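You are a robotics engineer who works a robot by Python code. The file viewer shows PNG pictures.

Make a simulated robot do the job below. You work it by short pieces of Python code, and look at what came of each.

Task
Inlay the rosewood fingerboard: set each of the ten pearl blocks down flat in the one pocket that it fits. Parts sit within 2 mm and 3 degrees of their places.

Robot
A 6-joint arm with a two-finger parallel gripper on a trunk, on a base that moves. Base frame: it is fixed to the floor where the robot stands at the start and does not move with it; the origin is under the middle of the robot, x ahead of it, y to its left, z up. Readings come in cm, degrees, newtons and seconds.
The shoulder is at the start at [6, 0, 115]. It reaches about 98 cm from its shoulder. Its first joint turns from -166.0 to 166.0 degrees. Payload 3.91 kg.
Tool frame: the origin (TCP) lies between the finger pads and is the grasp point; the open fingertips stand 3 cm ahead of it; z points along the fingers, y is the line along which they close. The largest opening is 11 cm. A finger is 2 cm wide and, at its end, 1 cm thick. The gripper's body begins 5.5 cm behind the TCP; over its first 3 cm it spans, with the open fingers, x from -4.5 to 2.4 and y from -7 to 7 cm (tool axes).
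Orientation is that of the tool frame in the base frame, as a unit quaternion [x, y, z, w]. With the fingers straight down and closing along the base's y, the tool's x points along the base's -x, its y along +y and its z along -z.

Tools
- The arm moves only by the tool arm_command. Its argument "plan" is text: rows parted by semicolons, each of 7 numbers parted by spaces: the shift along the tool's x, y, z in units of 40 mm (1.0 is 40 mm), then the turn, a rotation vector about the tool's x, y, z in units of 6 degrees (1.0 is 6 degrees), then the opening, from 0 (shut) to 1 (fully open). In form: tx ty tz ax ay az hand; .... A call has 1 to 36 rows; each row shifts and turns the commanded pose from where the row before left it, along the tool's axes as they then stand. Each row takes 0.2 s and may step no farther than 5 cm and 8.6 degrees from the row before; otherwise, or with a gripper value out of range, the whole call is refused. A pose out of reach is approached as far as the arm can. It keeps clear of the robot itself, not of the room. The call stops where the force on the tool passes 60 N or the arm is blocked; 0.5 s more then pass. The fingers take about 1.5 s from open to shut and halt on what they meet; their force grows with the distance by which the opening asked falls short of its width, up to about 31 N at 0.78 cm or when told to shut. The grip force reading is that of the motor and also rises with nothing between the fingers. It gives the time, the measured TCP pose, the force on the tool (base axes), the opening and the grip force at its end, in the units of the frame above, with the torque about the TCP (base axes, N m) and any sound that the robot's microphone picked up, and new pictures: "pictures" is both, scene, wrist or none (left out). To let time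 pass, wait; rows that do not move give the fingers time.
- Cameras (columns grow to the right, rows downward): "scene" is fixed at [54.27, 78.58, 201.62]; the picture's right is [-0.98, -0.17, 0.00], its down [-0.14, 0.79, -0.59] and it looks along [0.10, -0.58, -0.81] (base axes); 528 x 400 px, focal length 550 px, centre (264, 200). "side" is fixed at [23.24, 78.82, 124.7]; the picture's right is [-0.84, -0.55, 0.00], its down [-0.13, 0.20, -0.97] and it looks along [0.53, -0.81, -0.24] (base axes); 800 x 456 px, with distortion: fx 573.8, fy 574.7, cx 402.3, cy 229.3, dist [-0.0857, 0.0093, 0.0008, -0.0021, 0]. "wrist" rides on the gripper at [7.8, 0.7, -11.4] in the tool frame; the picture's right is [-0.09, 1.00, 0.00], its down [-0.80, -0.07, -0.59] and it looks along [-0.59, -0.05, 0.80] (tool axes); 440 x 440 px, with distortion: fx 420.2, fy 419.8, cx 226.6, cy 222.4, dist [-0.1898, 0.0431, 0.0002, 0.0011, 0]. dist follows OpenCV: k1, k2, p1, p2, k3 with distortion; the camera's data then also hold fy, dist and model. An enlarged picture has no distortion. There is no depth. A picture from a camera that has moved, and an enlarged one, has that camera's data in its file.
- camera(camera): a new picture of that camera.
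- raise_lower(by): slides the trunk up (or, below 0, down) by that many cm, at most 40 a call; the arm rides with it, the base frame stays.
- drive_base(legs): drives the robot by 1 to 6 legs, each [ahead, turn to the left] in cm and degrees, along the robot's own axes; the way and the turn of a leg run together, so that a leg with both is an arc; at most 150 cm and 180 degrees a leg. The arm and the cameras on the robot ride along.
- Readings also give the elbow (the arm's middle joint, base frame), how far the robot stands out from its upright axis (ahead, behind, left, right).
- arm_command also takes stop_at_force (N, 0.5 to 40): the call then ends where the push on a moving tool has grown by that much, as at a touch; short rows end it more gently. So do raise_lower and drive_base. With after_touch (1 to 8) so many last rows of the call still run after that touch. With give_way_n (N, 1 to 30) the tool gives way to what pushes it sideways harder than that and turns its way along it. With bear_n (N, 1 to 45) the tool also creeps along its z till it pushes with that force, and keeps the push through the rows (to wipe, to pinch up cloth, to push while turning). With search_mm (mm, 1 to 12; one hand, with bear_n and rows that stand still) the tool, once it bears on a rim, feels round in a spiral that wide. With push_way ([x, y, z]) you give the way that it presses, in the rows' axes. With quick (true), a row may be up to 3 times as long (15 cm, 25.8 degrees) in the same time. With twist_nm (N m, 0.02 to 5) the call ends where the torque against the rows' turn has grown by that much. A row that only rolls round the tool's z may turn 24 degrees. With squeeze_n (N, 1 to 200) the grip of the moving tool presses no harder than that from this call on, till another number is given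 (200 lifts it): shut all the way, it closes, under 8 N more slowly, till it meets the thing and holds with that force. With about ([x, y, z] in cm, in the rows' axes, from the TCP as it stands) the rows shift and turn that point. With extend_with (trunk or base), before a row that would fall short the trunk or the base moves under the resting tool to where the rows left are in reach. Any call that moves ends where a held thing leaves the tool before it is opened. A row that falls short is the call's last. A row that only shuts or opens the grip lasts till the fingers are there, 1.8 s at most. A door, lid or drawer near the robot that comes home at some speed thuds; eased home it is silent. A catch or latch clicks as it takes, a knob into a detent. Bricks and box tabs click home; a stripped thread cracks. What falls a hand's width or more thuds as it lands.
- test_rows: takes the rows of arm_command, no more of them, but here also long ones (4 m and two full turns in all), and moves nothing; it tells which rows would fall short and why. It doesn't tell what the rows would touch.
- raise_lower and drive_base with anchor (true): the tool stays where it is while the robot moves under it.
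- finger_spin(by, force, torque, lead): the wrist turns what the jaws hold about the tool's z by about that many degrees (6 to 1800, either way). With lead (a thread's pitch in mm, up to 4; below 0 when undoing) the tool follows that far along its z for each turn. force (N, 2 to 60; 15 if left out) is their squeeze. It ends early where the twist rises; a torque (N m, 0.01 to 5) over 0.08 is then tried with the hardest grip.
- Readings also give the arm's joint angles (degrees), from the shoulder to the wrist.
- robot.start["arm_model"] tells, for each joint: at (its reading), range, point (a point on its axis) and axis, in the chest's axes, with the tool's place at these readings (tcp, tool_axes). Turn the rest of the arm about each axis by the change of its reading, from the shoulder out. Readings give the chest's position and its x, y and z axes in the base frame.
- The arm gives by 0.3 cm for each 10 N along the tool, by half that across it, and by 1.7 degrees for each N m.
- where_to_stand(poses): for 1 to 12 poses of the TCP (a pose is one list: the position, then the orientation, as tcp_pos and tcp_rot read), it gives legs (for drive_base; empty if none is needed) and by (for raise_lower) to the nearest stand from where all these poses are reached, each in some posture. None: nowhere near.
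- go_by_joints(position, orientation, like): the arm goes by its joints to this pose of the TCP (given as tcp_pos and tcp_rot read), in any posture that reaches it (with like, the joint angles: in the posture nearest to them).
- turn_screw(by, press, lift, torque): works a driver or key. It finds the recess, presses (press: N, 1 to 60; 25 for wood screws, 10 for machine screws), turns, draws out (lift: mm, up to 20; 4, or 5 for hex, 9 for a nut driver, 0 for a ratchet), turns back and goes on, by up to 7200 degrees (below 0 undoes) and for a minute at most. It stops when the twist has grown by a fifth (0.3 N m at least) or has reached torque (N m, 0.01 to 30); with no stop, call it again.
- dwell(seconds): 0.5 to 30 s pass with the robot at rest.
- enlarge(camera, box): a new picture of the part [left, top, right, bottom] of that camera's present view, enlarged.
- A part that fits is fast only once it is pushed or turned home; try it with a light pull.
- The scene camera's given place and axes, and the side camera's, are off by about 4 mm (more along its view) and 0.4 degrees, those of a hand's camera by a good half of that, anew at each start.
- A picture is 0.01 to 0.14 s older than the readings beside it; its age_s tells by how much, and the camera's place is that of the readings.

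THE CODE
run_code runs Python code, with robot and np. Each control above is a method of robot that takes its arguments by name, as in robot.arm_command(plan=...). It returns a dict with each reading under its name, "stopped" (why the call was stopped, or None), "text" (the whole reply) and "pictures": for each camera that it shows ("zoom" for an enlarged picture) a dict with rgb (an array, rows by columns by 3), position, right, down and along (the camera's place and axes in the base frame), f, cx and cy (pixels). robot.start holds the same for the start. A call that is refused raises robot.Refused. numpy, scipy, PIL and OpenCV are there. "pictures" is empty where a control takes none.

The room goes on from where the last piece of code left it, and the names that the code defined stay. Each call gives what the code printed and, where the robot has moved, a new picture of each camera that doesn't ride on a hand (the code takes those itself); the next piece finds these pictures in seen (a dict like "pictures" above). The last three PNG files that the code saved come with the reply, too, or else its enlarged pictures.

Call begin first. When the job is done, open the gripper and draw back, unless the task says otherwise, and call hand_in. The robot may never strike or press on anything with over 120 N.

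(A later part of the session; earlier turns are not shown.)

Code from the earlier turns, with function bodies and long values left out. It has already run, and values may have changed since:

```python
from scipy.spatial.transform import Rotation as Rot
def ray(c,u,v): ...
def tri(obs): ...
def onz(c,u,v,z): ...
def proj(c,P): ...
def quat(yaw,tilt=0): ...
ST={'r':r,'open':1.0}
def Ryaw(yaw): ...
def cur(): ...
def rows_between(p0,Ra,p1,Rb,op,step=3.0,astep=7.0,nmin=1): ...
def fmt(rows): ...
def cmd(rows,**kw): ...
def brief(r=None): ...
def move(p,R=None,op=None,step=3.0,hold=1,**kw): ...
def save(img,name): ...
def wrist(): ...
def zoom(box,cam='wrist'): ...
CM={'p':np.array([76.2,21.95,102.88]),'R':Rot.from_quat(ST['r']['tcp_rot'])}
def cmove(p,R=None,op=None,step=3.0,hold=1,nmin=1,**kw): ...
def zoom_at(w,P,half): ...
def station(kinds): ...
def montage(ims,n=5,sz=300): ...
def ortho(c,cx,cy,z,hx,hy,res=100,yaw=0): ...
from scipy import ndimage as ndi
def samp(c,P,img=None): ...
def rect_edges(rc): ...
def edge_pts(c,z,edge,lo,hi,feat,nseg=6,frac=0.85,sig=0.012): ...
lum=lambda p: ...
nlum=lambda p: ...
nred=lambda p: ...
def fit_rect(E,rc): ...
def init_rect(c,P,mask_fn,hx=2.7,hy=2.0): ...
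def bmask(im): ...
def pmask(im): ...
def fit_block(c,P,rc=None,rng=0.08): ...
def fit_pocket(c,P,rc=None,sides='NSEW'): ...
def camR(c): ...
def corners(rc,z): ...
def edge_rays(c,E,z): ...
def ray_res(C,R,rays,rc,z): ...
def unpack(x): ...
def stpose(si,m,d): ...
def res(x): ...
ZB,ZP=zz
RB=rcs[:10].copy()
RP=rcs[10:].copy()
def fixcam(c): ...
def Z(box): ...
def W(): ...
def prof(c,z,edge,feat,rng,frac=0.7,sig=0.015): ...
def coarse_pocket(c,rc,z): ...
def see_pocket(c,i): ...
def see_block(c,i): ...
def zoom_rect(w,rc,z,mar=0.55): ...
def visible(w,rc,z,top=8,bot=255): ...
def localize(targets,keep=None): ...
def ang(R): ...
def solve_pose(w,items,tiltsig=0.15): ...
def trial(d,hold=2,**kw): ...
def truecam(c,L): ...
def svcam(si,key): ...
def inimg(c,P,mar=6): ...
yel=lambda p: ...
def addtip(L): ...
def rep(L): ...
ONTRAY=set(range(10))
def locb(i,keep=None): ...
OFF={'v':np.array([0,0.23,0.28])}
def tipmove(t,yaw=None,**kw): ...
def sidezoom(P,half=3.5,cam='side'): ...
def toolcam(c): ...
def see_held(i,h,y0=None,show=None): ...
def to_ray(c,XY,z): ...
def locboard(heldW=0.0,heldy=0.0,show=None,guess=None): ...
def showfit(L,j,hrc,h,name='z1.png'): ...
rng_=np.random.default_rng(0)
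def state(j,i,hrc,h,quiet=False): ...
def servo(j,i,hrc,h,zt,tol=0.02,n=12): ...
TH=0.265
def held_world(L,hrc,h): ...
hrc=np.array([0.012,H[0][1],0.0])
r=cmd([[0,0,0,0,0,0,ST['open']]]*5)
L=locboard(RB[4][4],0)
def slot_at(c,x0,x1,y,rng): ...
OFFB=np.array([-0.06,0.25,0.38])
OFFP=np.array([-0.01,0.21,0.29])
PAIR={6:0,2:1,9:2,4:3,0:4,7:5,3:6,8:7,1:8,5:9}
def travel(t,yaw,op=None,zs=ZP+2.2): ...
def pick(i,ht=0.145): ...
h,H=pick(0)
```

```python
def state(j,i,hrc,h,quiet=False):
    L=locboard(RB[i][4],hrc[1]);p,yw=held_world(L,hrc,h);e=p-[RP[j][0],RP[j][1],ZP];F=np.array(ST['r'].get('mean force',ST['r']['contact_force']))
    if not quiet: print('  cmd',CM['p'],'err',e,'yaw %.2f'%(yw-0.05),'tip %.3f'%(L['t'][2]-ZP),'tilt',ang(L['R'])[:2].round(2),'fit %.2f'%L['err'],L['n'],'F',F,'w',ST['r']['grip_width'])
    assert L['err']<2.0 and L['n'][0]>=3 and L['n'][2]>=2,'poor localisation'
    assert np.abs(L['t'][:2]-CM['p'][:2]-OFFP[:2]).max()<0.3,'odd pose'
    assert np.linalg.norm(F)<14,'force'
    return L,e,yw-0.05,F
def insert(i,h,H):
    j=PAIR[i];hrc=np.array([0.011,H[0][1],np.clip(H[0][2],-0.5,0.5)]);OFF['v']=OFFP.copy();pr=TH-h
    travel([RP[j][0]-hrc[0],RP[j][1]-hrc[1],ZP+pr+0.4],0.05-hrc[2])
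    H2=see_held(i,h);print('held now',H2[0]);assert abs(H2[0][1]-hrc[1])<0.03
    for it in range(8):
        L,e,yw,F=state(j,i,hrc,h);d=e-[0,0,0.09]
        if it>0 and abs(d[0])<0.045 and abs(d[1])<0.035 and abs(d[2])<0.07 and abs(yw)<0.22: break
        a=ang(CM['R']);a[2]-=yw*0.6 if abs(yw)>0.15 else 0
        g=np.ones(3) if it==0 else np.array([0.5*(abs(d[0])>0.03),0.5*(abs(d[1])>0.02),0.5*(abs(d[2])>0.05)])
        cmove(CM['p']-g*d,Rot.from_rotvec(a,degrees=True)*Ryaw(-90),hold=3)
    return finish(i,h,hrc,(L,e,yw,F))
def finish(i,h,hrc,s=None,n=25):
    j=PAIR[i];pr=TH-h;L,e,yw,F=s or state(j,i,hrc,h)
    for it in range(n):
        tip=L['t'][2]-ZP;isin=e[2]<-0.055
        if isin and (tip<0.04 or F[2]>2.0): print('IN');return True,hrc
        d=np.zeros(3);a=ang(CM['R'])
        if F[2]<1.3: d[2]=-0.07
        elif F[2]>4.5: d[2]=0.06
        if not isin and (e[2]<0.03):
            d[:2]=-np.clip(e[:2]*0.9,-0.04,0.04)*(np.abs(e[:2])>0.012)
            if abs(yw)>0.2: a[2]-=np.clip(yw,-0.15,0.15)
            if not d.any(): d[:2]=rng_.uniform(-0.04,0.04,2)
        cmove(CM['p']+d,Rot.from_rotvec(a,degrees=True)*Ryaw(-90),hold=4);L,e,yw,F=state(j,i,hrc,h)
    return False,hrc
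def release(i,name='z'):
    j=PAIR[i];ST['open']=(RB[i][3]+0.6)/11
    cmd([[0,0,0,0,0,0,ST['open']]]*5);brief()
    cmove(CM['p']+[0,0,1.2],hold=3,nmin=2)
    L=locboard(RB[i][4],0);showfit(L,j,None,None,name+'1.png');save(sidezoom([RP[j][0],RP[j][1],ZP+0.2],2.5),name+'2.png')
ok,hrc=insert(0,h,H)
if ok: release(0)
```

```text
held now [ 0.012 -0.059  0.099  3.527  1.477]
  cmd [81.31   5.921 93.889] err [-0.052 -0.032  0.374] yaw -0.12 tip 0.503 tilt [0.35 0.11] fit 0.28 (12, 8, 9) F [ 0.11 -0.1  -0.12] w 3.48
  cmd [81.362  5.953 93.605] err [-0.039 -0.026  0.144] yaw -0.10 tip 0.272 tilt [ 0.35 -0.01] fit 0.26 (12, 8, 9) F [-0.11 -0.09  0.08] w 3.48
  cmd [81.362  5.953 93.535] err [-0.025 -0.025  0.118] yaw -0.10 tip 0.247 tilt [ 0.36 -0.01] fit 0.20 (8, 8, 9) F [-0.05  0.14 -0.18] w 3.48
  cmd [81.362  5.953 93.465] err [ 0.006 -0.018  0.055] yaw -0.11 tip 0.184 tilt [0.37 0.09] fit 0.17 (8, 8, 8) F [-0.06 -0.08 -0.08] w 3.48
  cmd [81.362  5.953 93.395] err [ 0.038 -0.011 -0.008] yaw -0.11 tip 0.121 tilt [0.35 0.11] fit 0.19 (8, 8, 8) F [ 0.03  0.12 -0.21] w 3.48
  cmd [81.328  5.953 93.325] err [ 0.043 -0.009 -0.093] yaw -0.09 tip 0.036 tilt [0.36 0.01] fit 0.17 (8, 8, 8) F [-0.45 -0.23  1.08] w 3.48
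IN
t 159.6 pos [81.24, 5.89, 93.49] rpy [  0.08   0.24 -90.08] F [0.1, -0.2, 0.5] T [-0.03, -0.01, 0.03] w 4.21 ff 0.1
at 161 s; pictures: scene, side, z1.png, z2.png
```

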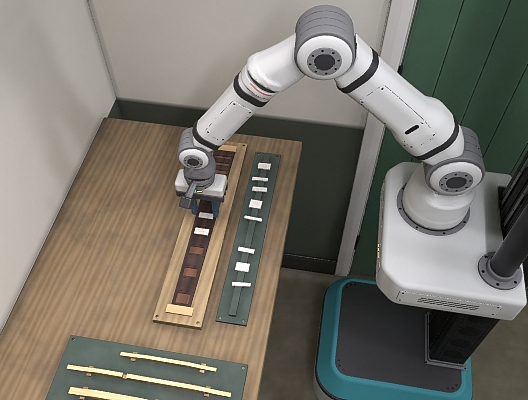

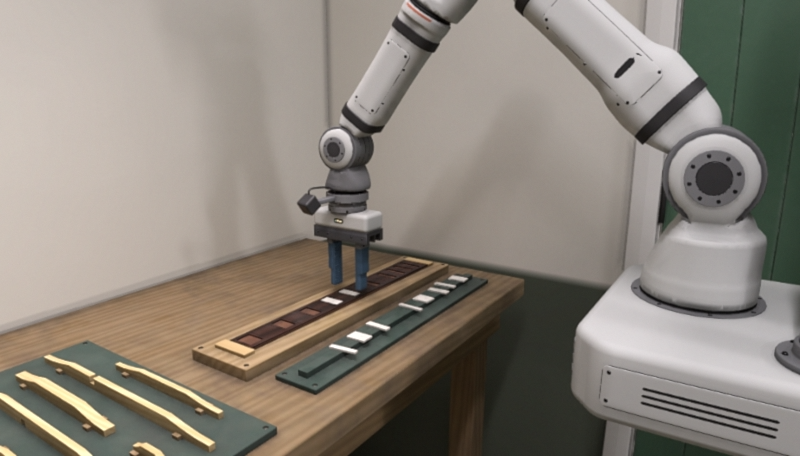

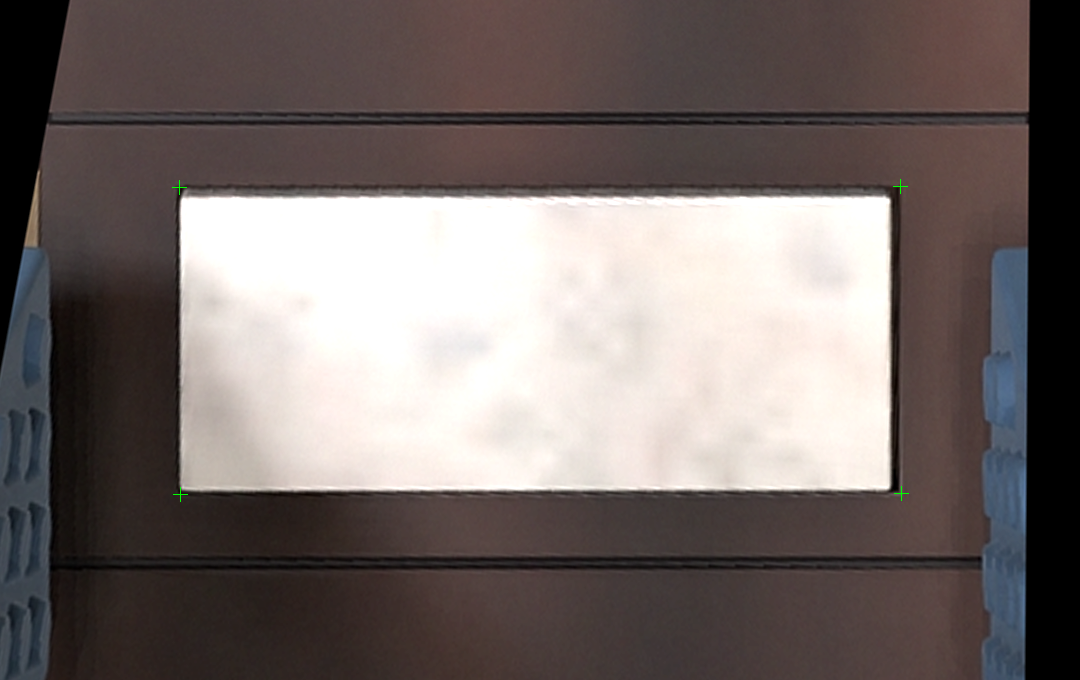

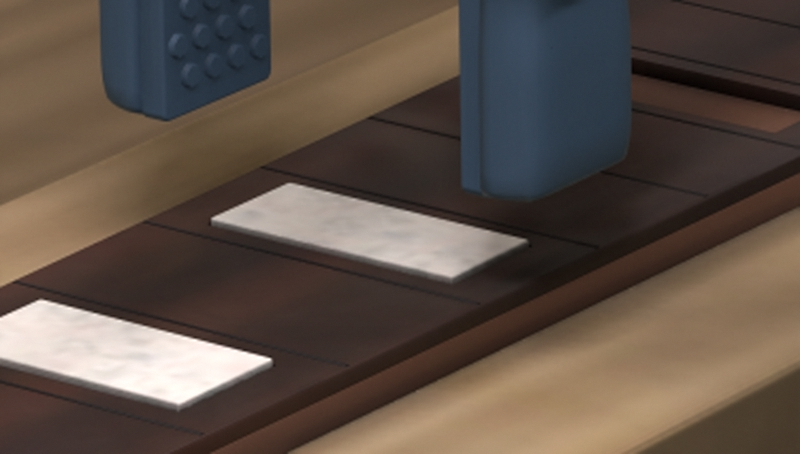

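```python
# trim the standing tilt of the hand
Rc_=CM['R'];cmove(CM['p']+[0,0,1.0],Rot.from_rotvec([-0.25,0,0],degrees=True)*Rc_,hold=0);CM['R']=Rc_
h,H=pick(5)
ok,hrc=insert(5,h,H)
if ok: release(5)
```

```text
cmd [69.848  4.361 93.342] tip [69.889  4.529 90.651] off [0.041 0.168 0.309] ang [ 0.04 -0.23 -2.6 ] err 0.38 1 F [-0.2, 0.29, -0.11] T [-0.02, 0.03, -0.01] w 5.18 0.1
  cmd [69.748  4.444 92.768] tip [69.818  4.628 90.081] off [0.07  0.184 0.313] ang [ 0.14 -0.3  -2.54] err 0.41 1 F [0.51, 0.23, -0.12] T [-0.01, 0.02, -0.03] w 5.18 0.0
t 166.8 pos [69.9, 4.38, 92.69] rpy [  0.25  -0.24 -93.08] F [0.2, 0.0, 0.0] T [0.01, -0.02, -0.02] w 4.29 ff 9.4
t 167.7 pos [69.72, 4.44, 93.55] rpy [  0.25  -0.24 -93.08] F [0.3, 0.7, 0.9] T [0.01, 0.02, -0.03] w 4.29 ff 9.9
h 0.14085587116490217 (array([ 0.012, -0.022,  0.207,  4.341,  0.732]), np.float64(0.003839224709395887), {'E': np.float64(2.158882220392063), 'W': np.float64(-2.135611790157318)}) (array([ 0.009, -0.021,  0.182,  4.346,  0.734]), np.float64(0.14493988206797698), {'E': np.float64(2.1588500134012567), 'W': np.float64(-2.1317133852482177)})
held now [ 0.013 -0.023  0.218  4.338  0.732]
  cmd [ 81.317 -13.357  93.885] err [ 0.029 -0.161  0.332] yaw -0.06 tip 0.456 tilt [-0.04  0.07] fit 0.13 (14, 8, 6) F [ 0.38 -0.04 -0.3 ] w 4.29
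  cmd [ 81.288 -13.196  93.643] err [0.005 0.041 0.104] yaw -0.05 tip 0.228 tilt [-0.02  0.08] fit 0.19 (16, 8, 6) F [-0.32 -0.25 -0.39] w 4.29
  cmd [ 81.288 -13.217  93.643] err [0.007 0.035 0.114] yaw -0.05 tip 0.238 tilt [-0.02  0.07] fit 0.17 (15, 8, 6) F [0.19 0.1  0.01] w 4.29
  cmd [ 81.288 -13.217  93.573] err [-0.026  0.062  0.064] yaw -0.05 tip 0.189 tilt [-0.02  0.07] fit 0.18 (16, 8, 6) F [ 0.04  0.01 -0.16] w 4.29
  cmd [ 81.288 -13.217  93.503] err [-0.025  0.064  0.063] yaw -0.05 tip 0.187 tilt [-0.02  0.08] fit 0.18 (16, 8, 6) F [ 0.09  0.11 -0.07] w 4.29
  cmd [ 81.288 -13.217  93.433] err [-0.005  0.063 -0.066] yaw -0.05 tip 0.058 tilt [-0.01  0.12] fit 0.18 (16, 7, 6) F [ 0.29  0.1  -0.21] w 4.29
  cmd [ 81.288 -13.217  93.363] err [-0.007  0.063 -0.066] yaw -0.05 tip 0.058 tilt [-0.01  0.12] fit 0.18 (16, 7, 6) F [0.03 0.05 0.14] w 4.29
  cmd [ 81.288 -13.217  93.293] err [-0.007  0.063 -0.066] yaw -0.05 tip 0.058 tilt [-0.01  0.12] fit 0.18 (16, 7, 6) F [ 0.11 -0.05  0.18] w 4.29
  cmd [ 81.288 -13.217  93.223] err [-0.041  0.049 -0.112] yaw -0.07 tip 0.012 tilt [-0.01  0.11] fit 0.20 (16, 7, 6) F [ 0.27 -0.08  3.05] w 4.29
IN
t 181.8 pos [81.33, -13.27, 93.49] rpy [ -0.08   0.08 -90.16] F [1.2, -0.8, 3.6] T [0.03, 0.0, 0.01] w 4.97 ff 0.0
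at 183 s; pictures: scene, side, held.png, z1.png, z2.png
```

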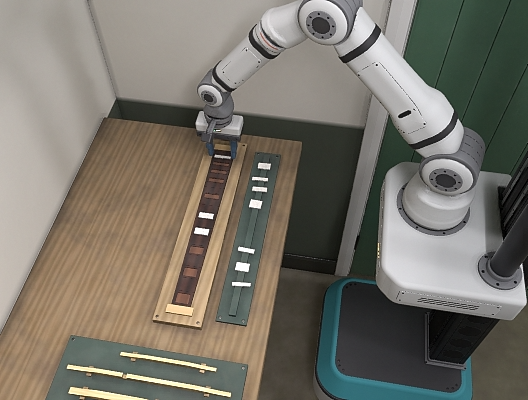

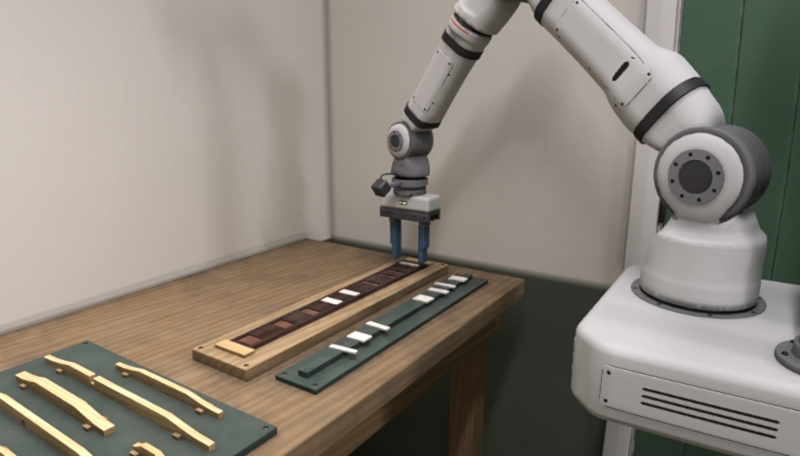

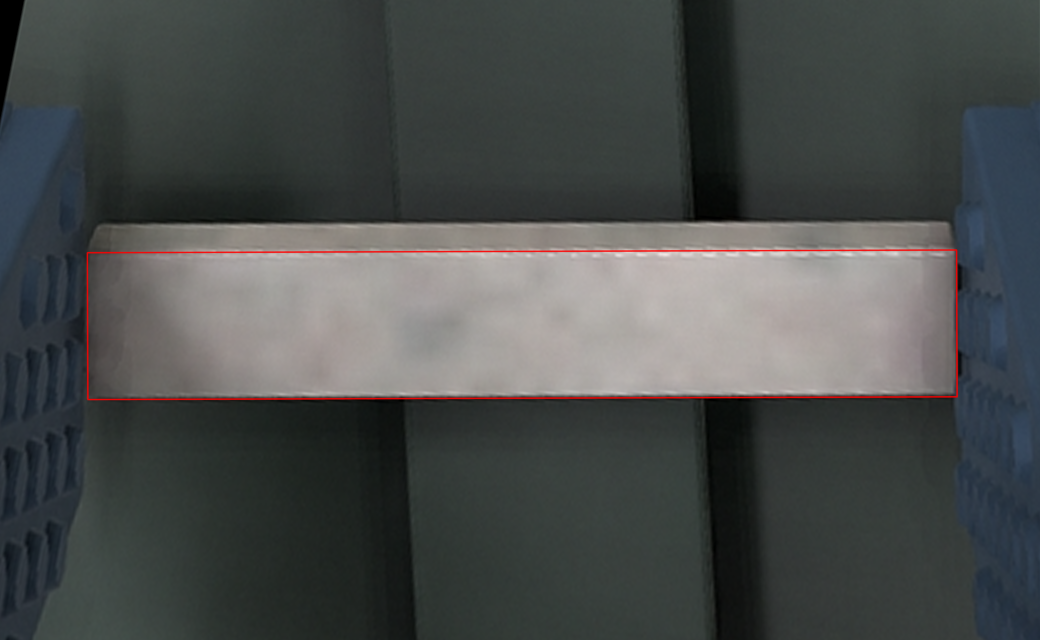

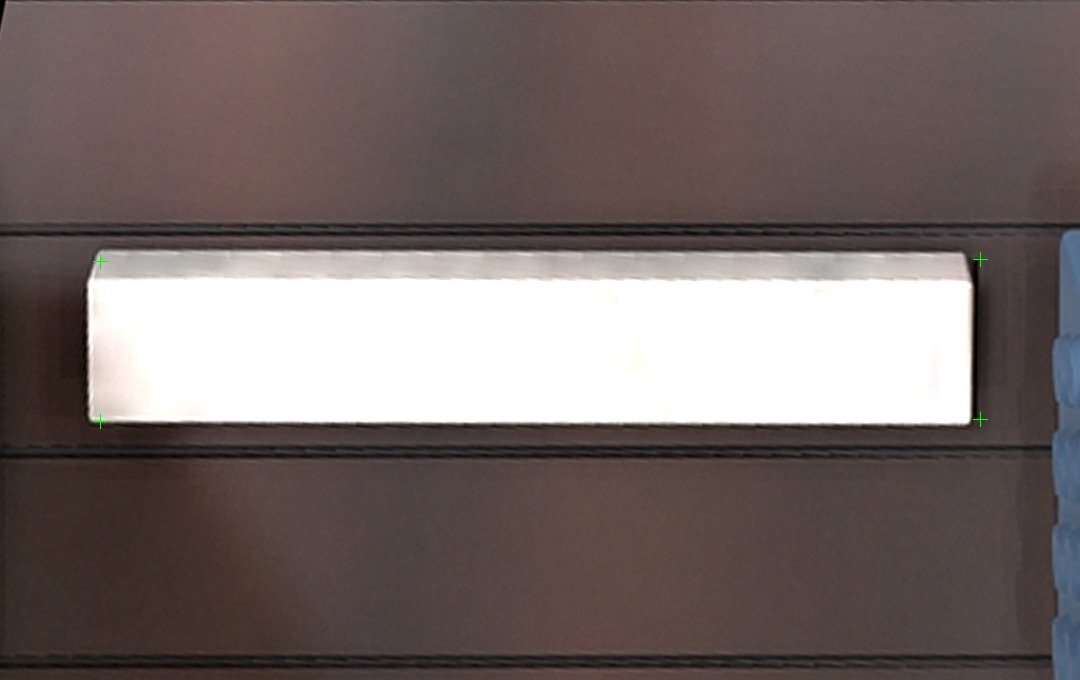

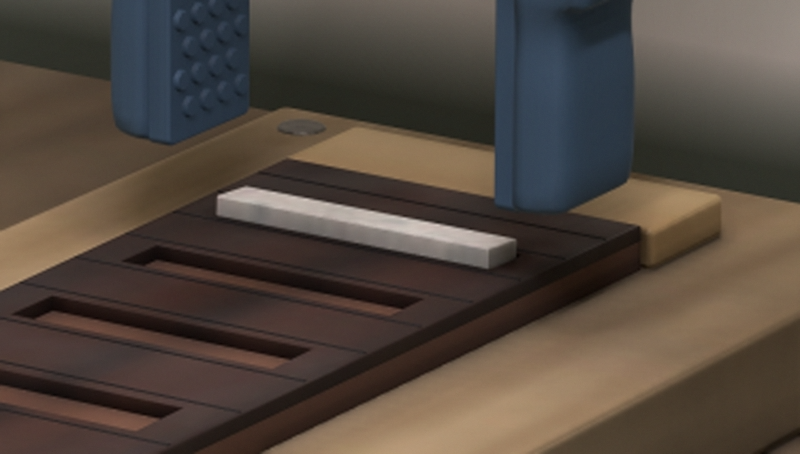

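```python
def block_on_board(L,i,j,zt):
    c=truecam(zoom_rect(truecam(L['w'],L),RP[j],zt,0.5),L);rc,err,E=fit_block(c,np.array([*RP[j][:2],zt]));return rc,err
L=locboard(RB[5][4],0);rep(L);rcb,err=block_on_board(L,5,9,ZP+TH);print(rcb,err,RP[9],RB[5])
OFF['v']=L['t']+[0,0,3]-CM['p']
tipmove([rcb[0],rcb[1],ZP+0.45],hold=3,op=(RB[5][3]+0.8)/11);L=locboard(RB[5][4],0);rep(L);print(block_on_board(L,5,9,ZP+TH))
tg=np.array([rcb[0],rcb[1],ZP+0.14])
for it in range(8):
    d=L['t']-tg
    if it and abs(d[2])<0.03 and abs(d[0])<0.05 and abs(d[1])<0.1: break
    cmove(CM['p']-d*(1 if it==0 else 0.6),hold=3);L=locboard(RB[5][4],0);rep(L)
print(block_on_board(L,5,9,ZP+TH),L['t'][2]-ZP)
save(sidezoom([RP[9][0],RP[9][1],ZP+0.2],2.5),'z2.png')
```

```text
cmd [ 81.288 -13.217  94.423] tip [ 81.2   -13.109  91.742] off [-0.088  0.108  0.319] ang [-0.01  0.04 -0.2 ] err 0.13 (14, 8, 9) F [-0.06, 0.16, -0.32] T [0.0, 0.03, -0.01] w 5.0 0.0
[ 81.287 -13.03   -0.165   4.341   0.843] 0.0017646068219054607 [ 81.318 -13.169   0.132   4.398   0.795] [69.788  4.611 -2.87   4.339  0.727]
  cmd [ 81.375 -13.138  93.782] tip [ 81.363 -13.056  91.06 ] off [-0.012  0.082  0.278] ang [ 0.01  0.06 -0.19] err 0.19 (16, 8, 6) F [-0.09, -0.23, -0.29] T [-0.01, 0.04, -0.03] w 5.18 0.0
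(array([ 81.286, -13.101,  -0.124,   4.341,   0.699]), np.float64(0.0022237893788005763))
  cmd [ 81.298 -13.111  93.513] tip [ 81.204 -12.942  90.876] off [-0.094  0.169  0.363] ang [-0.02  0.06 -0.19] err 0.21 (17, 8, 7) F [-0.23, 0.1, -0.1] T [0.03, 0.02, -0.01] w 5.18 0.0
  cmd [ 81.347 -13.164  93.462] tip [ 81.243 -13.044  90.849] off [-0.105  0.119  0.387] ang [-0.    0.04 -0.19] err 0.18 (16, 8, 6) F [0.08, -0.46, 0.26] T [0.02, 0.01, -0.02] w 5.18 0.0
  cmd [ 81.374 -13.155  93.427] tip [ 81.276 -13.041  90.798] off [-0.097  0.114  0.371] ang [-0.    0.03 -0.18] err 0.18 (16, 8, 6) F [0.17, -0.17, -0.3] T [0.02, -0.01, -0.01] w 5.18 0.0
(array([ 81.285, -13.102,  -0.137,   4.339,   0.698]), np.float64(0.002574038119927944)) 0.1466798237999427
at 187 s; pictures: scene, side, z2.png
```

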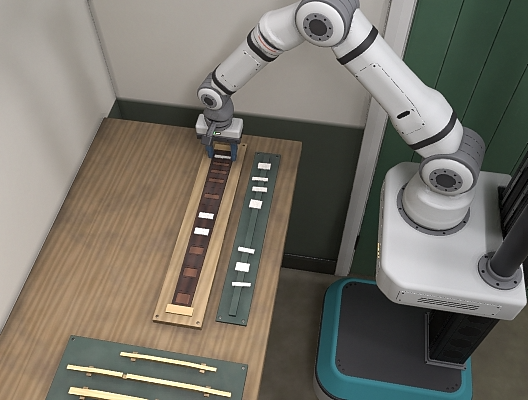

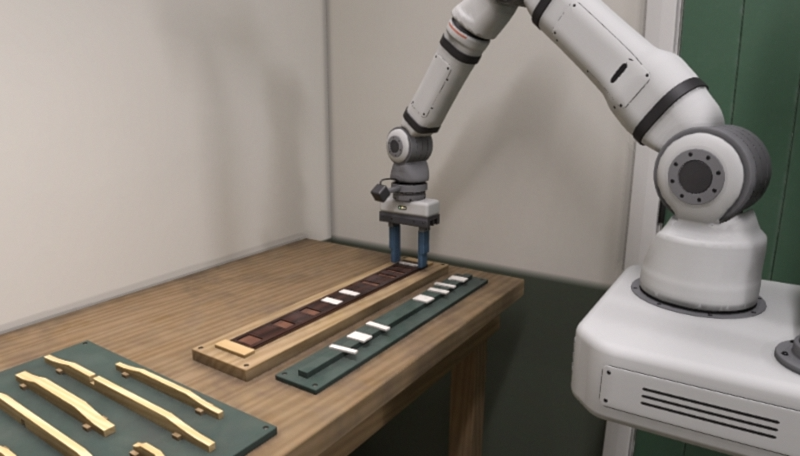

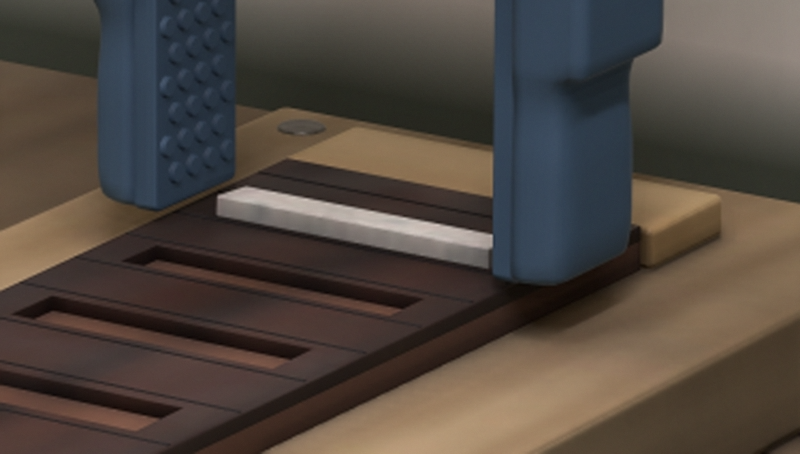

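```python
tg=np.array([81.29,-13.09,ZP+0.09])
for it in range(8):
    d=L['t']-tg
    if abs(d[2])<0.03 and abs(d[0])<0.06 and abs(d[1])<0.1: break
    cmove(CM['p']-d*0.7,hold=3);L=locboard(RB[5][4],0);rep(L)
h=ZP+0.245-L['t'][2];print('h',h)
ST['open']=(RB[5][3]-0.55)/11
cmd([[0,0,0,0,0,0,ST['open']]]*6,squeeze_n=18);brief()
def held_prof(i,h):
    # apparent y of far top edge, near top edge, near bottom edge (tool frame, plane h), with slopes
    w=toolcam(W());rc=np.array([0,0,0,RB[i][3],RB[i][4]]);c=toolcam(zoom_rect(w,rc,h,0.45));ed=rect_edges(rc)
    S=edge_pts(c,h,ed['S'],-0.3,0.3,nlum,nseg=6);ps=np.polyfit(S[:,0],S[:,1],1)
    e=ed['N'];mid=np.array([0,ps[1]+rc[4]])
    Bn=edge_pts(c,h,(mid,*e[1:]),0.05,0.25,nlum,nseg=6);pb=np.polyfit(Bn[:,0],Bn[:,1],1)
    N=edge_pts(c,h,(np.array([0,pb[1]]),*e[1:]),-0.26,-0.06,nlum,nseg=6);pn=np.polyfit(N[:,0],N[:,1],1)
    return np.array([ps[1],pn[1],pb[1],pn[1]-ps[1],pb[1]-pn[1],np.degrees(ps[0]),np.degrees(pn[0])])
print(held_prof(5,h))
cmove(CM['p']+[0,0,0.35],hold=3);print(held_prof(5,h));H=see_held(5,h,show='held.png');print(H[:3])
save(sidezoom([RP[9][0],RP[9][1],ZP+0.4],2.5),'z2.png')
```

```text
cmd [ 81.383 -13.189  93.387] tip [ 81.296 -13.04   90.666] off [-0.088  0.15   0.279] ang [ 0.01  0.03 -0.18] err 0.20 (17, 7, 5) F [0.02, -0.09, -0.26] T [-0.03, -0.04, 0.0] w 5.18 0.2
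  cmd [ 81.379 -13.225  93.44 ] tip [ 81.316 -13.041  90.746] off [-0.063  0.184  0.306] ang [-0.02  0.07 -0.19] err 0.20 (16, 7, 6) F [0.1, 0.5, -0.03] T [0.0, -0.01, 0.0] w 5.18 0.1
h 0.1503172736279481
t 190.3 pos [81.36, -13.26, 93.43] rpy [ -0.16  -0.   -90.16] F [-1.2, -0.3, 1.3] T [0.0, 0.0, 0.02] w 4.25 ff 16.9
[-0.435  0.245  0.41   0.68   0.165 -0.101 -0.092]
[-0.436  0.245  0.41   0.681  0.165 -0.105 -0.103]
(array([-0.026, -0.095, -0.105,  4.393,  0.681]), np.float64(0.0825174047158944), {'E': np.float64(2.1695099450974498), 'W': np.float64(-2.135499723384613)})
at 191 s; pictures: scene, side, held.png, z2.png
```

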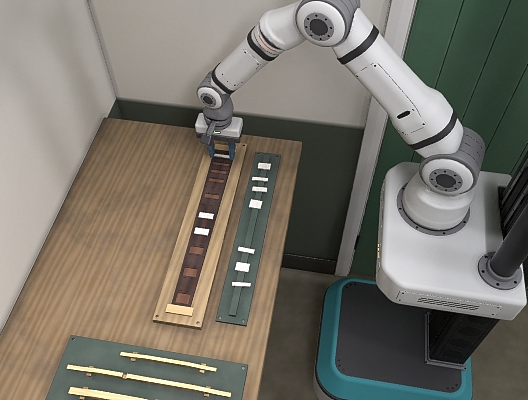

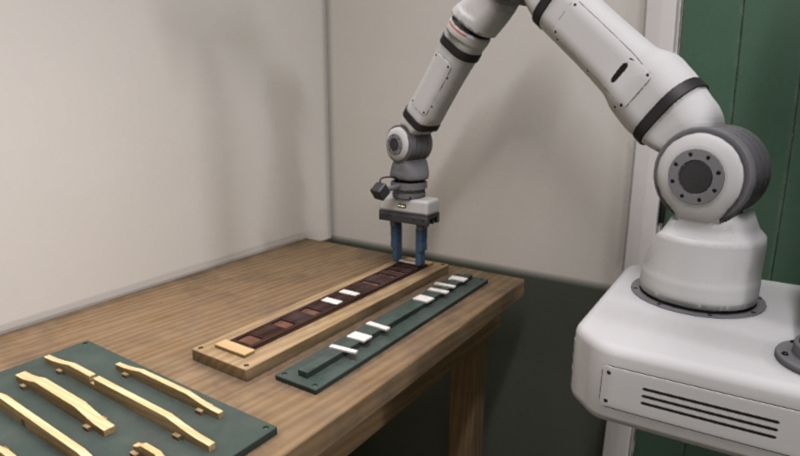

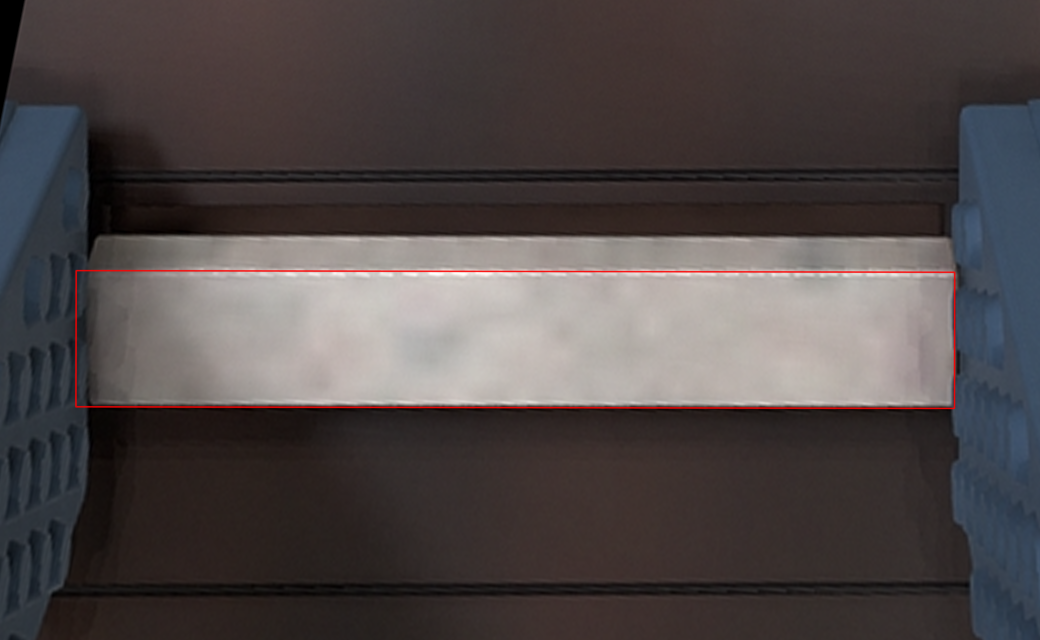

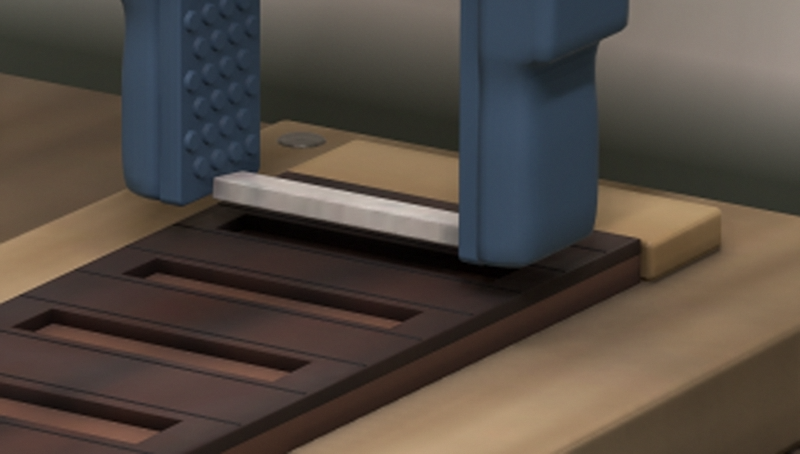

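```python
def insert2(i,h,hrc,ref,hp,n=45,tolx=0.028,toly=0.025,pr2=None):
    j=PAIR[i];last=None;pr=TH-h
    for it in range(n):
        L,e,yw,F=state(j,i,hrc,h);sl=held_prof(i,hp)-ref;tip=L['t'][2]-ZP
        if np.abs(sl[:3]).max()>0.006: print('     slip',sl[:5])
        if np.abs(sl[:3]).max()>0.022: print('SLIPPED');return False
        ey=abs(e[1])+abs(np.radians(yw))*RB[i][3]/2*0.7
        good=abs(e[0])<tolx and ey<toly
        isin=e[2]<-0.04 and abs(e[0])<0.05 and ey<0.05
        if isin and (tip<0.045 or (F[2]>2.0 and e[2]<-0.06)): print('IN');return True
        d=np.zeros(3);a=ang(CM['R']);low=(pr2 if pr2 else pr)
        if isin: d[2]=-0.06
        elif good: d[2]=-0.06 if F[2]<2.5 else 0
        elif tip>low+0.13: d[2]=-0.06
        if not isin and F[2]>(2.5 if good else 1.2): d[2]=0.06
        if not isin and not good:
            d[:2]=-np.clip(e[:2]*0.55,-0.05,0.05)*(np.abs(e[:2])>np.array([0.018,0.014]))
            if abs(yw)>0.17: a[2]-=np.clip(yw*0.6,-0.15,0.15)
            if it>3:
                a[0]=np.clip(a[0]+rng_.uniform(-0.08,0.08),-0.3,0.3);a[1]=np.clip(a[1]+rng_.uniform(-0.06,0.06),-0.2,0.2)
        if not d.any(): d[:2]=rng_.uniform(-0.03,0.03,2)
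        cmove(CM['p']+d,Rot.from_rotvec(a,degrees=True)*Ryaw(-90),hold=3,nmin=2)
    return False
ref=held_prof(5,h);hp=h
hrc=np.array([0.013,-0.08,-0.1])
ok=insert2(5,0.17,hrc,ref,hp,pr2=0.177)
L=locboard(RB[5][4],0);showfit(L,9,None,None,'z1.png');save(sidezoom([RP[9][0],RP[9][1],ZP+0.2],2.5),'z2.png')
```

```text
cmd [ 81.379 -13.225  93.79 ] err [0.025 0.057 0.382] yaw -0.34 tip 0.477 tilt [-0.01  0.16] fit 0.18 (16, 8, 6) F [-0.02 -0.05  0.08] w 4.25
  cmd [ 81.365 -13.256  93.73 ] err [0.032 0.053 0.372] yaw -0.34 tip 0.467 tilt [-0.01  0.15] fit 0.17 (16, 8, 6) F [-0.19  0.18  0.28] w 4.25
  cmd [ 81.348 -13.286  93.67 ] err [ 0.059 -0.05   0.3  ] yaw 0.16 tip 0.395 tilt [0.02 0.14] fit 0.16 (15, 8, 6) F [ 0.12  0.15 -0.07] w 4.25
  cmd [ 81.316 -13.258  93.61 ] err [0.024 0.058 0.253] yaw 0.17 tip 0.348 tilt [0.03 0.09] fit 0.19 (16, 8, 6) F [ 0.1  -0.21  0.13] w 4.25
  cmd [ 81.302 -13.291  93.55 ] err [-0.064  0.034  0.129] yaw 0.15 tip 0.224 tilt [-0.    0.21] fit 0.19 (16, 8, 7) F [ 0.1   0.12 -0.21] w 4.25
  cmd [ 81.338 -13.309  93.55 ] err [-0.024 -0.065  0.098] yaw 0.15 tip 0.193 tilt [0.02 0.21] fit 0.19 (15, 8, 6) F [ 0.    0.05 -0.1 ] w 4.25
  cmd [ 81.351 -13.273  93.55 ] err [-0.009 -0.067  0.077] yaw 0.14 tip 0.172 tilt [ 0.1  -0.27] fit 0.18 (15, 8, 6) F [0.07 0.19 0.19] w 4.25
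  cmd [ 81.351 -13.236  93.55 ] err [-0.007 -0.066  0.072] yaw 0.15 tip 0.167 tilt [ 0.1  -0.27] fit 0.18 (15, 8, 6) F [0.26 0.15 0.14] w 4.25
  cmd [ 81.351 -13.2    93.55 ] err [-0.008  0.035  0.044] yaw 0.15 tip 0.139 tilt [ 0.11 -0.33] fit 0.19 (16, 8, 6) F [-0.11 -0.05 -0.22] w 4.25
  cmd [ 81.351 -13.22   93.55 ] err [0.017 0.035 0.123] yaw 0.15 tip 0.218 tilt [ 0.1  -0.29] fit 0.18 (16, 8, 6) F [ 0.05  0.13 -0.19] w 4.25
  cmd [ 81.351 -13.239  93.55 ] err [0.014 0.033 0.118] yaw 0.14 tip 0.213 tilt [ 0.11 -0.27] fit 0.19 (16, 8, 6) F [ 0.23 -0.05  0.07] w 4.25
  cmd [ 81.351 -13.257  93.55 ] err [0.014 0.033 0.118] yaw 0.14 tip 0.213 tilt [ 0.11 -0.27] fit 0.19 (16, 8, 6) F [ 0.2  -0.18 -0.29] w 4.25
  cmd [ 81.351 -13.275  93.55 ] err [0.049 0.003 0.081] yaw 0.15 tip 0.176 tilt [ 0.1  -0.28] fit 0.20 (16, 8, 6) F [ 0.16  0.14 -0.01] w 4.25
  cmd [ 81.324 -13.275  93.55 ] err [-0.035 -0.013  0.063] yaw 0.16 tip 0.158 tilt [ 0.11 -0.34] fit 0.18 (16, 8, 6) F [-0.19  0.01 -0.29] w 4.25
  cmd [ 81.343 -13.275  93.55 ] err [ 0.007 -0.117  0.138] yaw 0.16 tip 0.233 tilt [ 0.09 -0.39] fit 0.12 (14, 8, 6) F [ 0.18 -0.29  0.28] w 4.25
  cmd [ 81.343 -13.225  93.55 ] err [ 0.004 -0.011  0.107] yaw 0.15 tip 0.202 tilt [ 0.1  -0.29] fit 0.20 (16, 8, 6) F [-0.28  0.01 -0.17] w 4.25
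  cmd [ 81.343 -13.225  93.49 ] err [ 0.025 -0.012  0.078] yaw 0.16 tip 0.173 tilt [ 0.08 -0.3 ] fit 0.17 (16, 8, 6) F [-0.12  0.3  -0.08] w 4.25
  cmd [ 81.343 -13.225  93.43 ] err [-0.009  0.017  0.033] yaw 0.16 tip 0.128 tilt [ 0.11 -0.32] fit 0.20 (16, 8, 6) F [-0.19  0.3   0.21] w 4.25
  cmd [ 81.343 -13.225  93.37 ] err [-0.     0.067 -0.038] yaw 0.13 tip 0.057 tilt [ 0.15 -0.21] fit 0.23 (17, 8, 6) F [-0.28  0.78  1.85] w 4.25
  cmd [ 81.343 -13.262  93.43 ] err [0.018 0.069 0.038] yaw 0.15 tip 0.133 tilt [ 0.1  -0.32] fit 0.19 (17, 8, 6) F [-0.03  0.28  0.41] w 4.25
  cmd [ 81.343 -13.3    93.43 ] err [ 0.053 -0.028  0.011] yaw 0.16 tip 0.106 tilt [ 0.11 -0.33] fit 0.18 (16, 8, 5) F [-0.11  0.06 -0.01] w 4.25
  cmd [ 81.314 -13.284  93.43 ] err [-0.02  -0.04   0.062] yaw 0.16 tip 0.157 tilt [ 0.1 -0.4] fit 0.18 (15, 8, 6) F [-0.16  0.11  0.19] w 4.25
  cmd [ 81.326 -13.262  93.43 ] err [-0.016  0.067  0.027] yaw 0.16 tip 0.122 tilt [ 0.11 -0.32] fit 0.20 (17, 8, 6) F [ 0.17 -0.22 -0.02] w 4.25
  cmd [ 81.326 -13.299  93.43 ] err [ 0.018 -0.034 -0.001] yaw 0.16 tip 0.094 tilt [ 0.11 -0.3 ] fit 0.18 (15, 8, 6) F [-0.13  0.12  0.21] w 4.25
  cmd [ 81.316 -13.28   93.43 ] err [ 0.02  -0.034  0.   ] yaw 0.15 tip 0.095 tilt [ 0.11 -0.3 ] fit 0.19 (16, 8, 6) F [-0.15 -0.01 -0.25] w 4.25
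  cmd [ 81.304 -13.262  93.43 ] err [-0.034 -0.042 -0.028] yaw 0.14 tip 0.068 tilt [ 0.1  -0.33] fit 0.18 (15, 8, 6) F [0.98 0.41 0.07] w 4.25
  cmd [ 81.323 -13.239  93.43 ] err [-0.034 -0.046 -0.029] yaw 0.14 tip 0.066 tilt [ 0.09 -0.33] fit 0.18 (15, 8, 6) F [0.66 0.18 0.32] w 4.25
  cmd [ 81.342 -13.214  93.43 ] err [-0.013 -0.044  0.048] yaw 0.16 tip 0.143 tilt [ 0.09 -0.32] fit 0.17 (15, 8, 6) F [-0.13  0.08  0.28] w 4.25
  cmd [ 81.342 -13.189  93.43 ] err [-0.016 -0.043  0.045] yaw 0.15 tip 0.140 tilt [ 0.09 -0.31] fit 0.18 (15, 8, 6) F [-0.01 -0.01 -0.31] w 4.25
  cmd [ 81.342 -13.165  93.43 ] err [-0.017 -0.044  0.044] yaw 0.15 tip 0.139 tilt [ 0.09 -0.31] fit 0.18 (15, 8, 6) F [0.04 0.06 0.21] w 4.25
  cmd [ 81.342 -13.141  93.43 ] err [-0.02   0.054  0.014] yaw 0.16 tip 0.109 tilt [ 0.11 -0.37] fit 0.18 (16, 8, 6) F [0.12 0.6  0.01] w 4.25
  cmd [ 81.353 -13.171  93.43 ] err [-0.     0.053  0.088] yaw 0.15 tip 0.183 tilt [ 0.11 -0.32] fit 0.18 (16, 8, 6) F [-0.11  0.15  0.05] w 4.25
  cmd [ 81.353 -13.201  93.43 ] err [0.096 0.032 0.03 ] yaw 0.17 tip 0.125 tilt [ 0.09 -0.38] fit 0.19 (16, 8, 5) F [0.26 0.27 0.13] w 4.25
  cmd [ 81.303 -13.218  93.43 ] err [0.016 0.015 0.107] yaw 0.16 tip 0.202 tilt [ 0.09 -0.35] fit 0.18 (16, 8, 6) F [-0.23 -0.46 -0.38] w 4.25
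  cmd [ 81.303 -13.218  93.37 ] err [ 0.03  -0.069 -0.019] yaw 0.13 tip 0.076 tilt [ 0.12 -0.28] fit 0.17 (15, 8, 6) F [-1.07  0.42  0.03] w 4.25
  cmd [ 81.286 -13.181  93.37 ] err [-0.035  0.005 -0.04 ] yaw 0.18 tip 0.055 tilt [ 0.06 -0.35] fit 0.19 (16, 7, 6) F [ 0.84 -0.4   0.04] w 4.25
  cmd [ 81.306 -13.181  93.37 ] err [-0.022  0.006 -0.068] yaw 0.16 tip 0.027 tilt [ 0.08 -0.29] fit 0.19 (16, 7, 6) F [-0.36 -0.11  0.2 ] w 4.25
IN
at 231 s; pictures: scene, side, z1.png, z2.png
```

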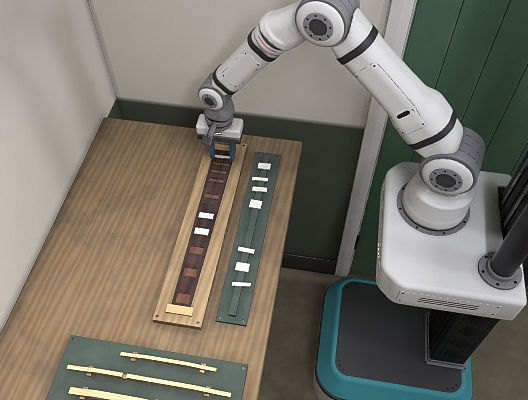

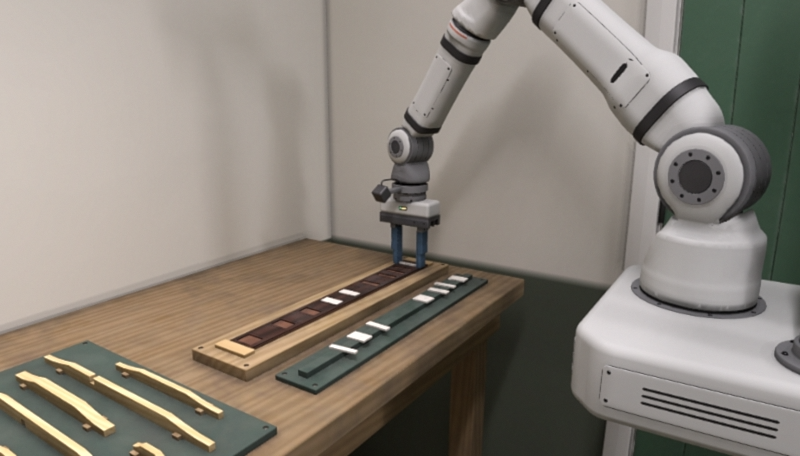

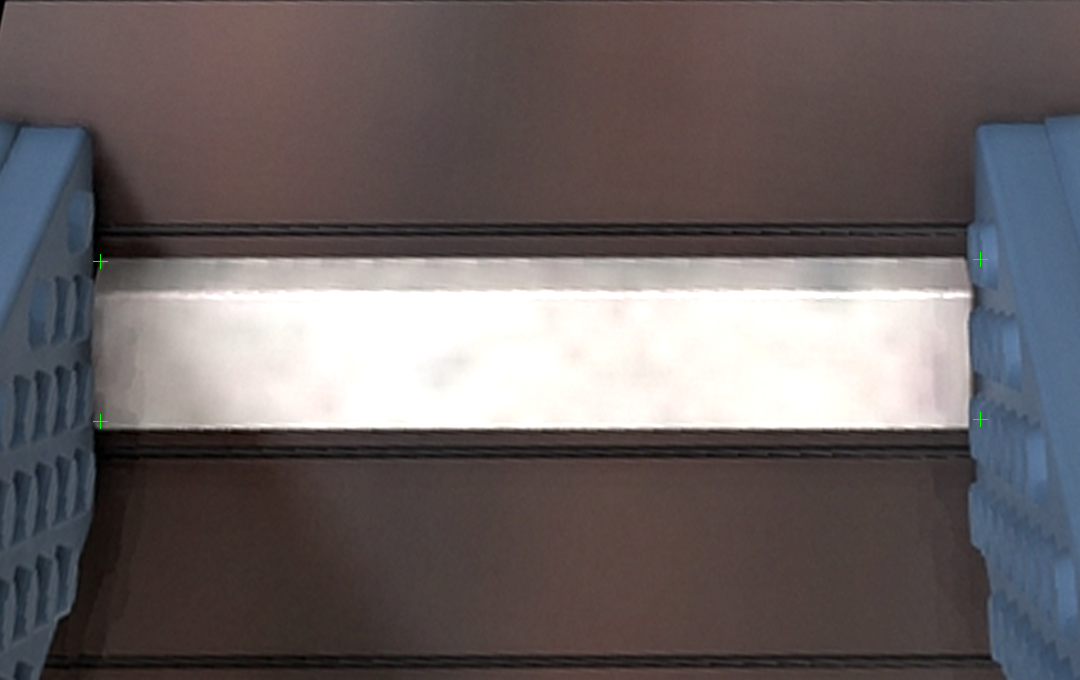

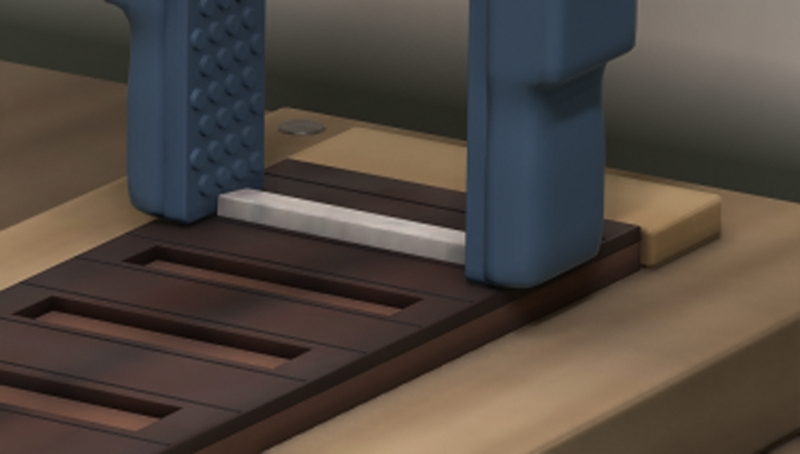

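```python
for it in range(8):
    cmove(CM['p']+[0.004,-0.025,0],hold=3);L,e,yw,F=state(9,5,hrc,0.17)
    if e[1]<-0.025: break
print(held_prof(5,hp)-ref)
showfit(L,9,None,None,'z1.png');save(sidezoom([RP[9][0],RP[9][1],ZP+0.2],2.5),'z2.png')
```

```text
cmd [ 81.31  -13.206  93.37 ] err [-0.018  0.006 -0.067] yaw 0.16 tip 0.028 tilt [ 0.09 -0.31] fit 0.19 (16, 7, 6) F [ 0.19 -0.21 -0.23] w 4.25
  cmd [ 81.314 -13.231  93.37 ] err [-0.018  0.005 -0.067] yaw 0.16 tip 0.028 tilt [ 0.09 -0.31] fit 0.20 (16, 7, 6) F [-0.02 -0.29  0.35] w 4.25
  cmd [ 81.318 -13.256  93.37 ] err [0.003 0.005 0.01 ] yaw 0.16 tip 0.106 tilt [ 0.09 -0.31] fit 0.19 (16, 8, 6) F [ 0.3  -0.17  0.35] w 4.25
  cmd [ 81.322 -13.281  93.37 ] err [ 0.031 -0.072 -0.014] yaw 0.12 tip 0.082 tilt [ 0.14 -0.34] fit 0.17 (15, 8, 6) F [0.12 0.62 0.63] w 4.25
[-0.003 -0.002 -0.002  0.001 -0.    -0.025 -0.028]
at 235 s; pictures: scene, side, z1.png, z2.png
```

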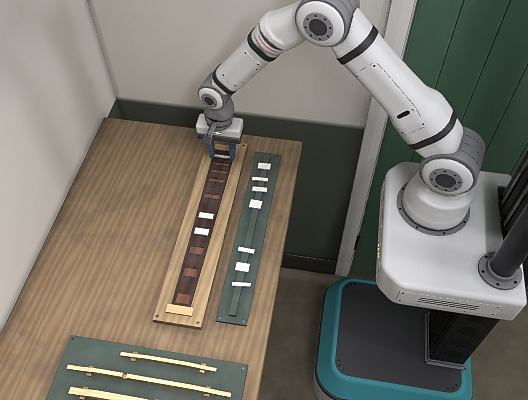

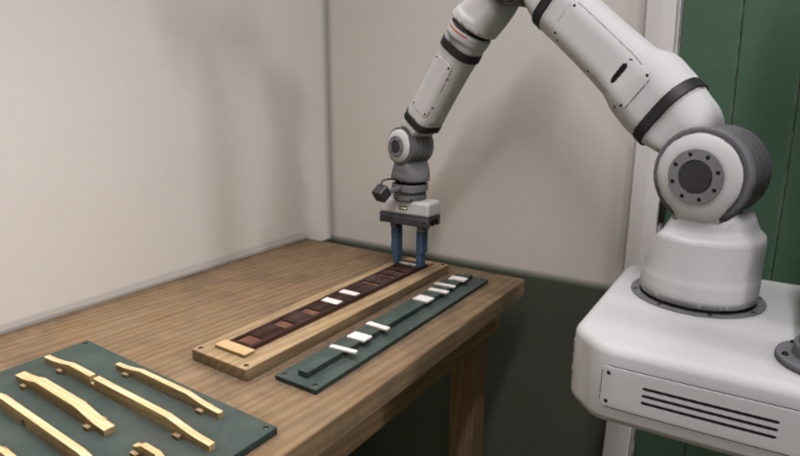

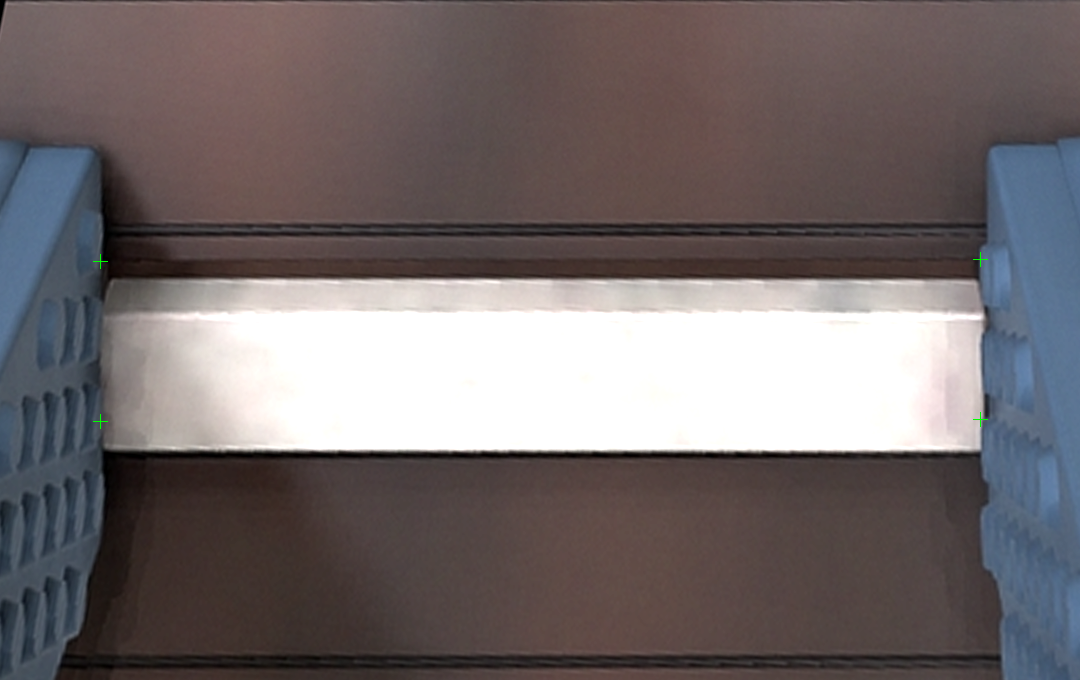

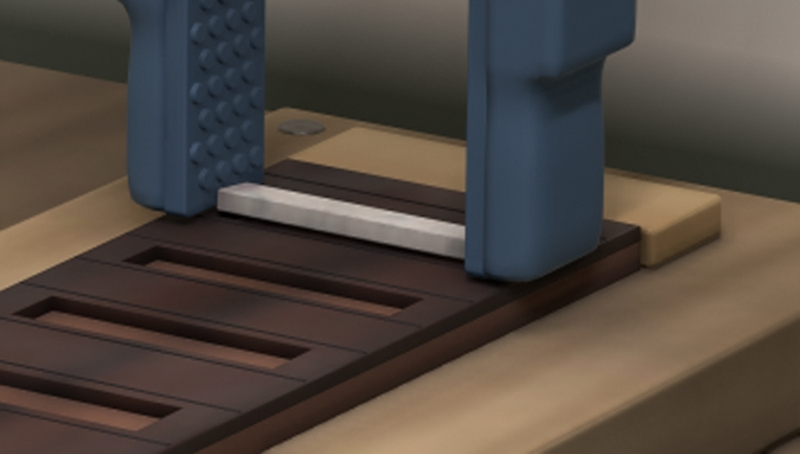

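```python
for it in range(6):
    cmove(CM['p']+[-0.01 if e[0]>0.01 else 0,0.008 if e[1]<-0.06 else 0,-0.05],hold=3);L,e,yw,F=state(9,5,hrc,0.17)
    if L['t'][2]-ZP<0.035 or F[2]>2.5: break
print(held_prof(5,hp)-ref)
if L['t'][2]-ZP<0.045 and -0.085<e[1]<-0.005 and abs(e[0])<0.04: release(5)
else: showfit(L,9,None,None,'z1.png')
```

```text
cmd [ 81.312 -13.273  93.32 ] err [ 0.032 -0.072 -0.015] yaw 0.12 tip 0.080 tilt [ 0.13 -0.35] fit 0.17 (15, 8, 6) F [-0.2   0.86 -0.19] w 4.25
  cmd [ 81.302 -13.265  93.27 ] err [-0.034 -0.009 -0.07 ] yaw 0.19 tip 0.025 tilt [ 0.04 -0.34] fit 0.19 (16, 7, 6) F [ 1.35 -0.87  1.66] w 4.25
[-0.001 -0.002 -0.004 -0.001 -0.002 -0.026 -0.035]
t 237.7 pos [81.24, -13.27, 93.58] rpy [  0.16   0.   -90.  ] F [-0.4, 0.8, 1.4] T [-0.01, 0.03, 0.01] w 4.96 ff 0.2
at 239 s; pictures: scene, side, z1.png, z2.png
```

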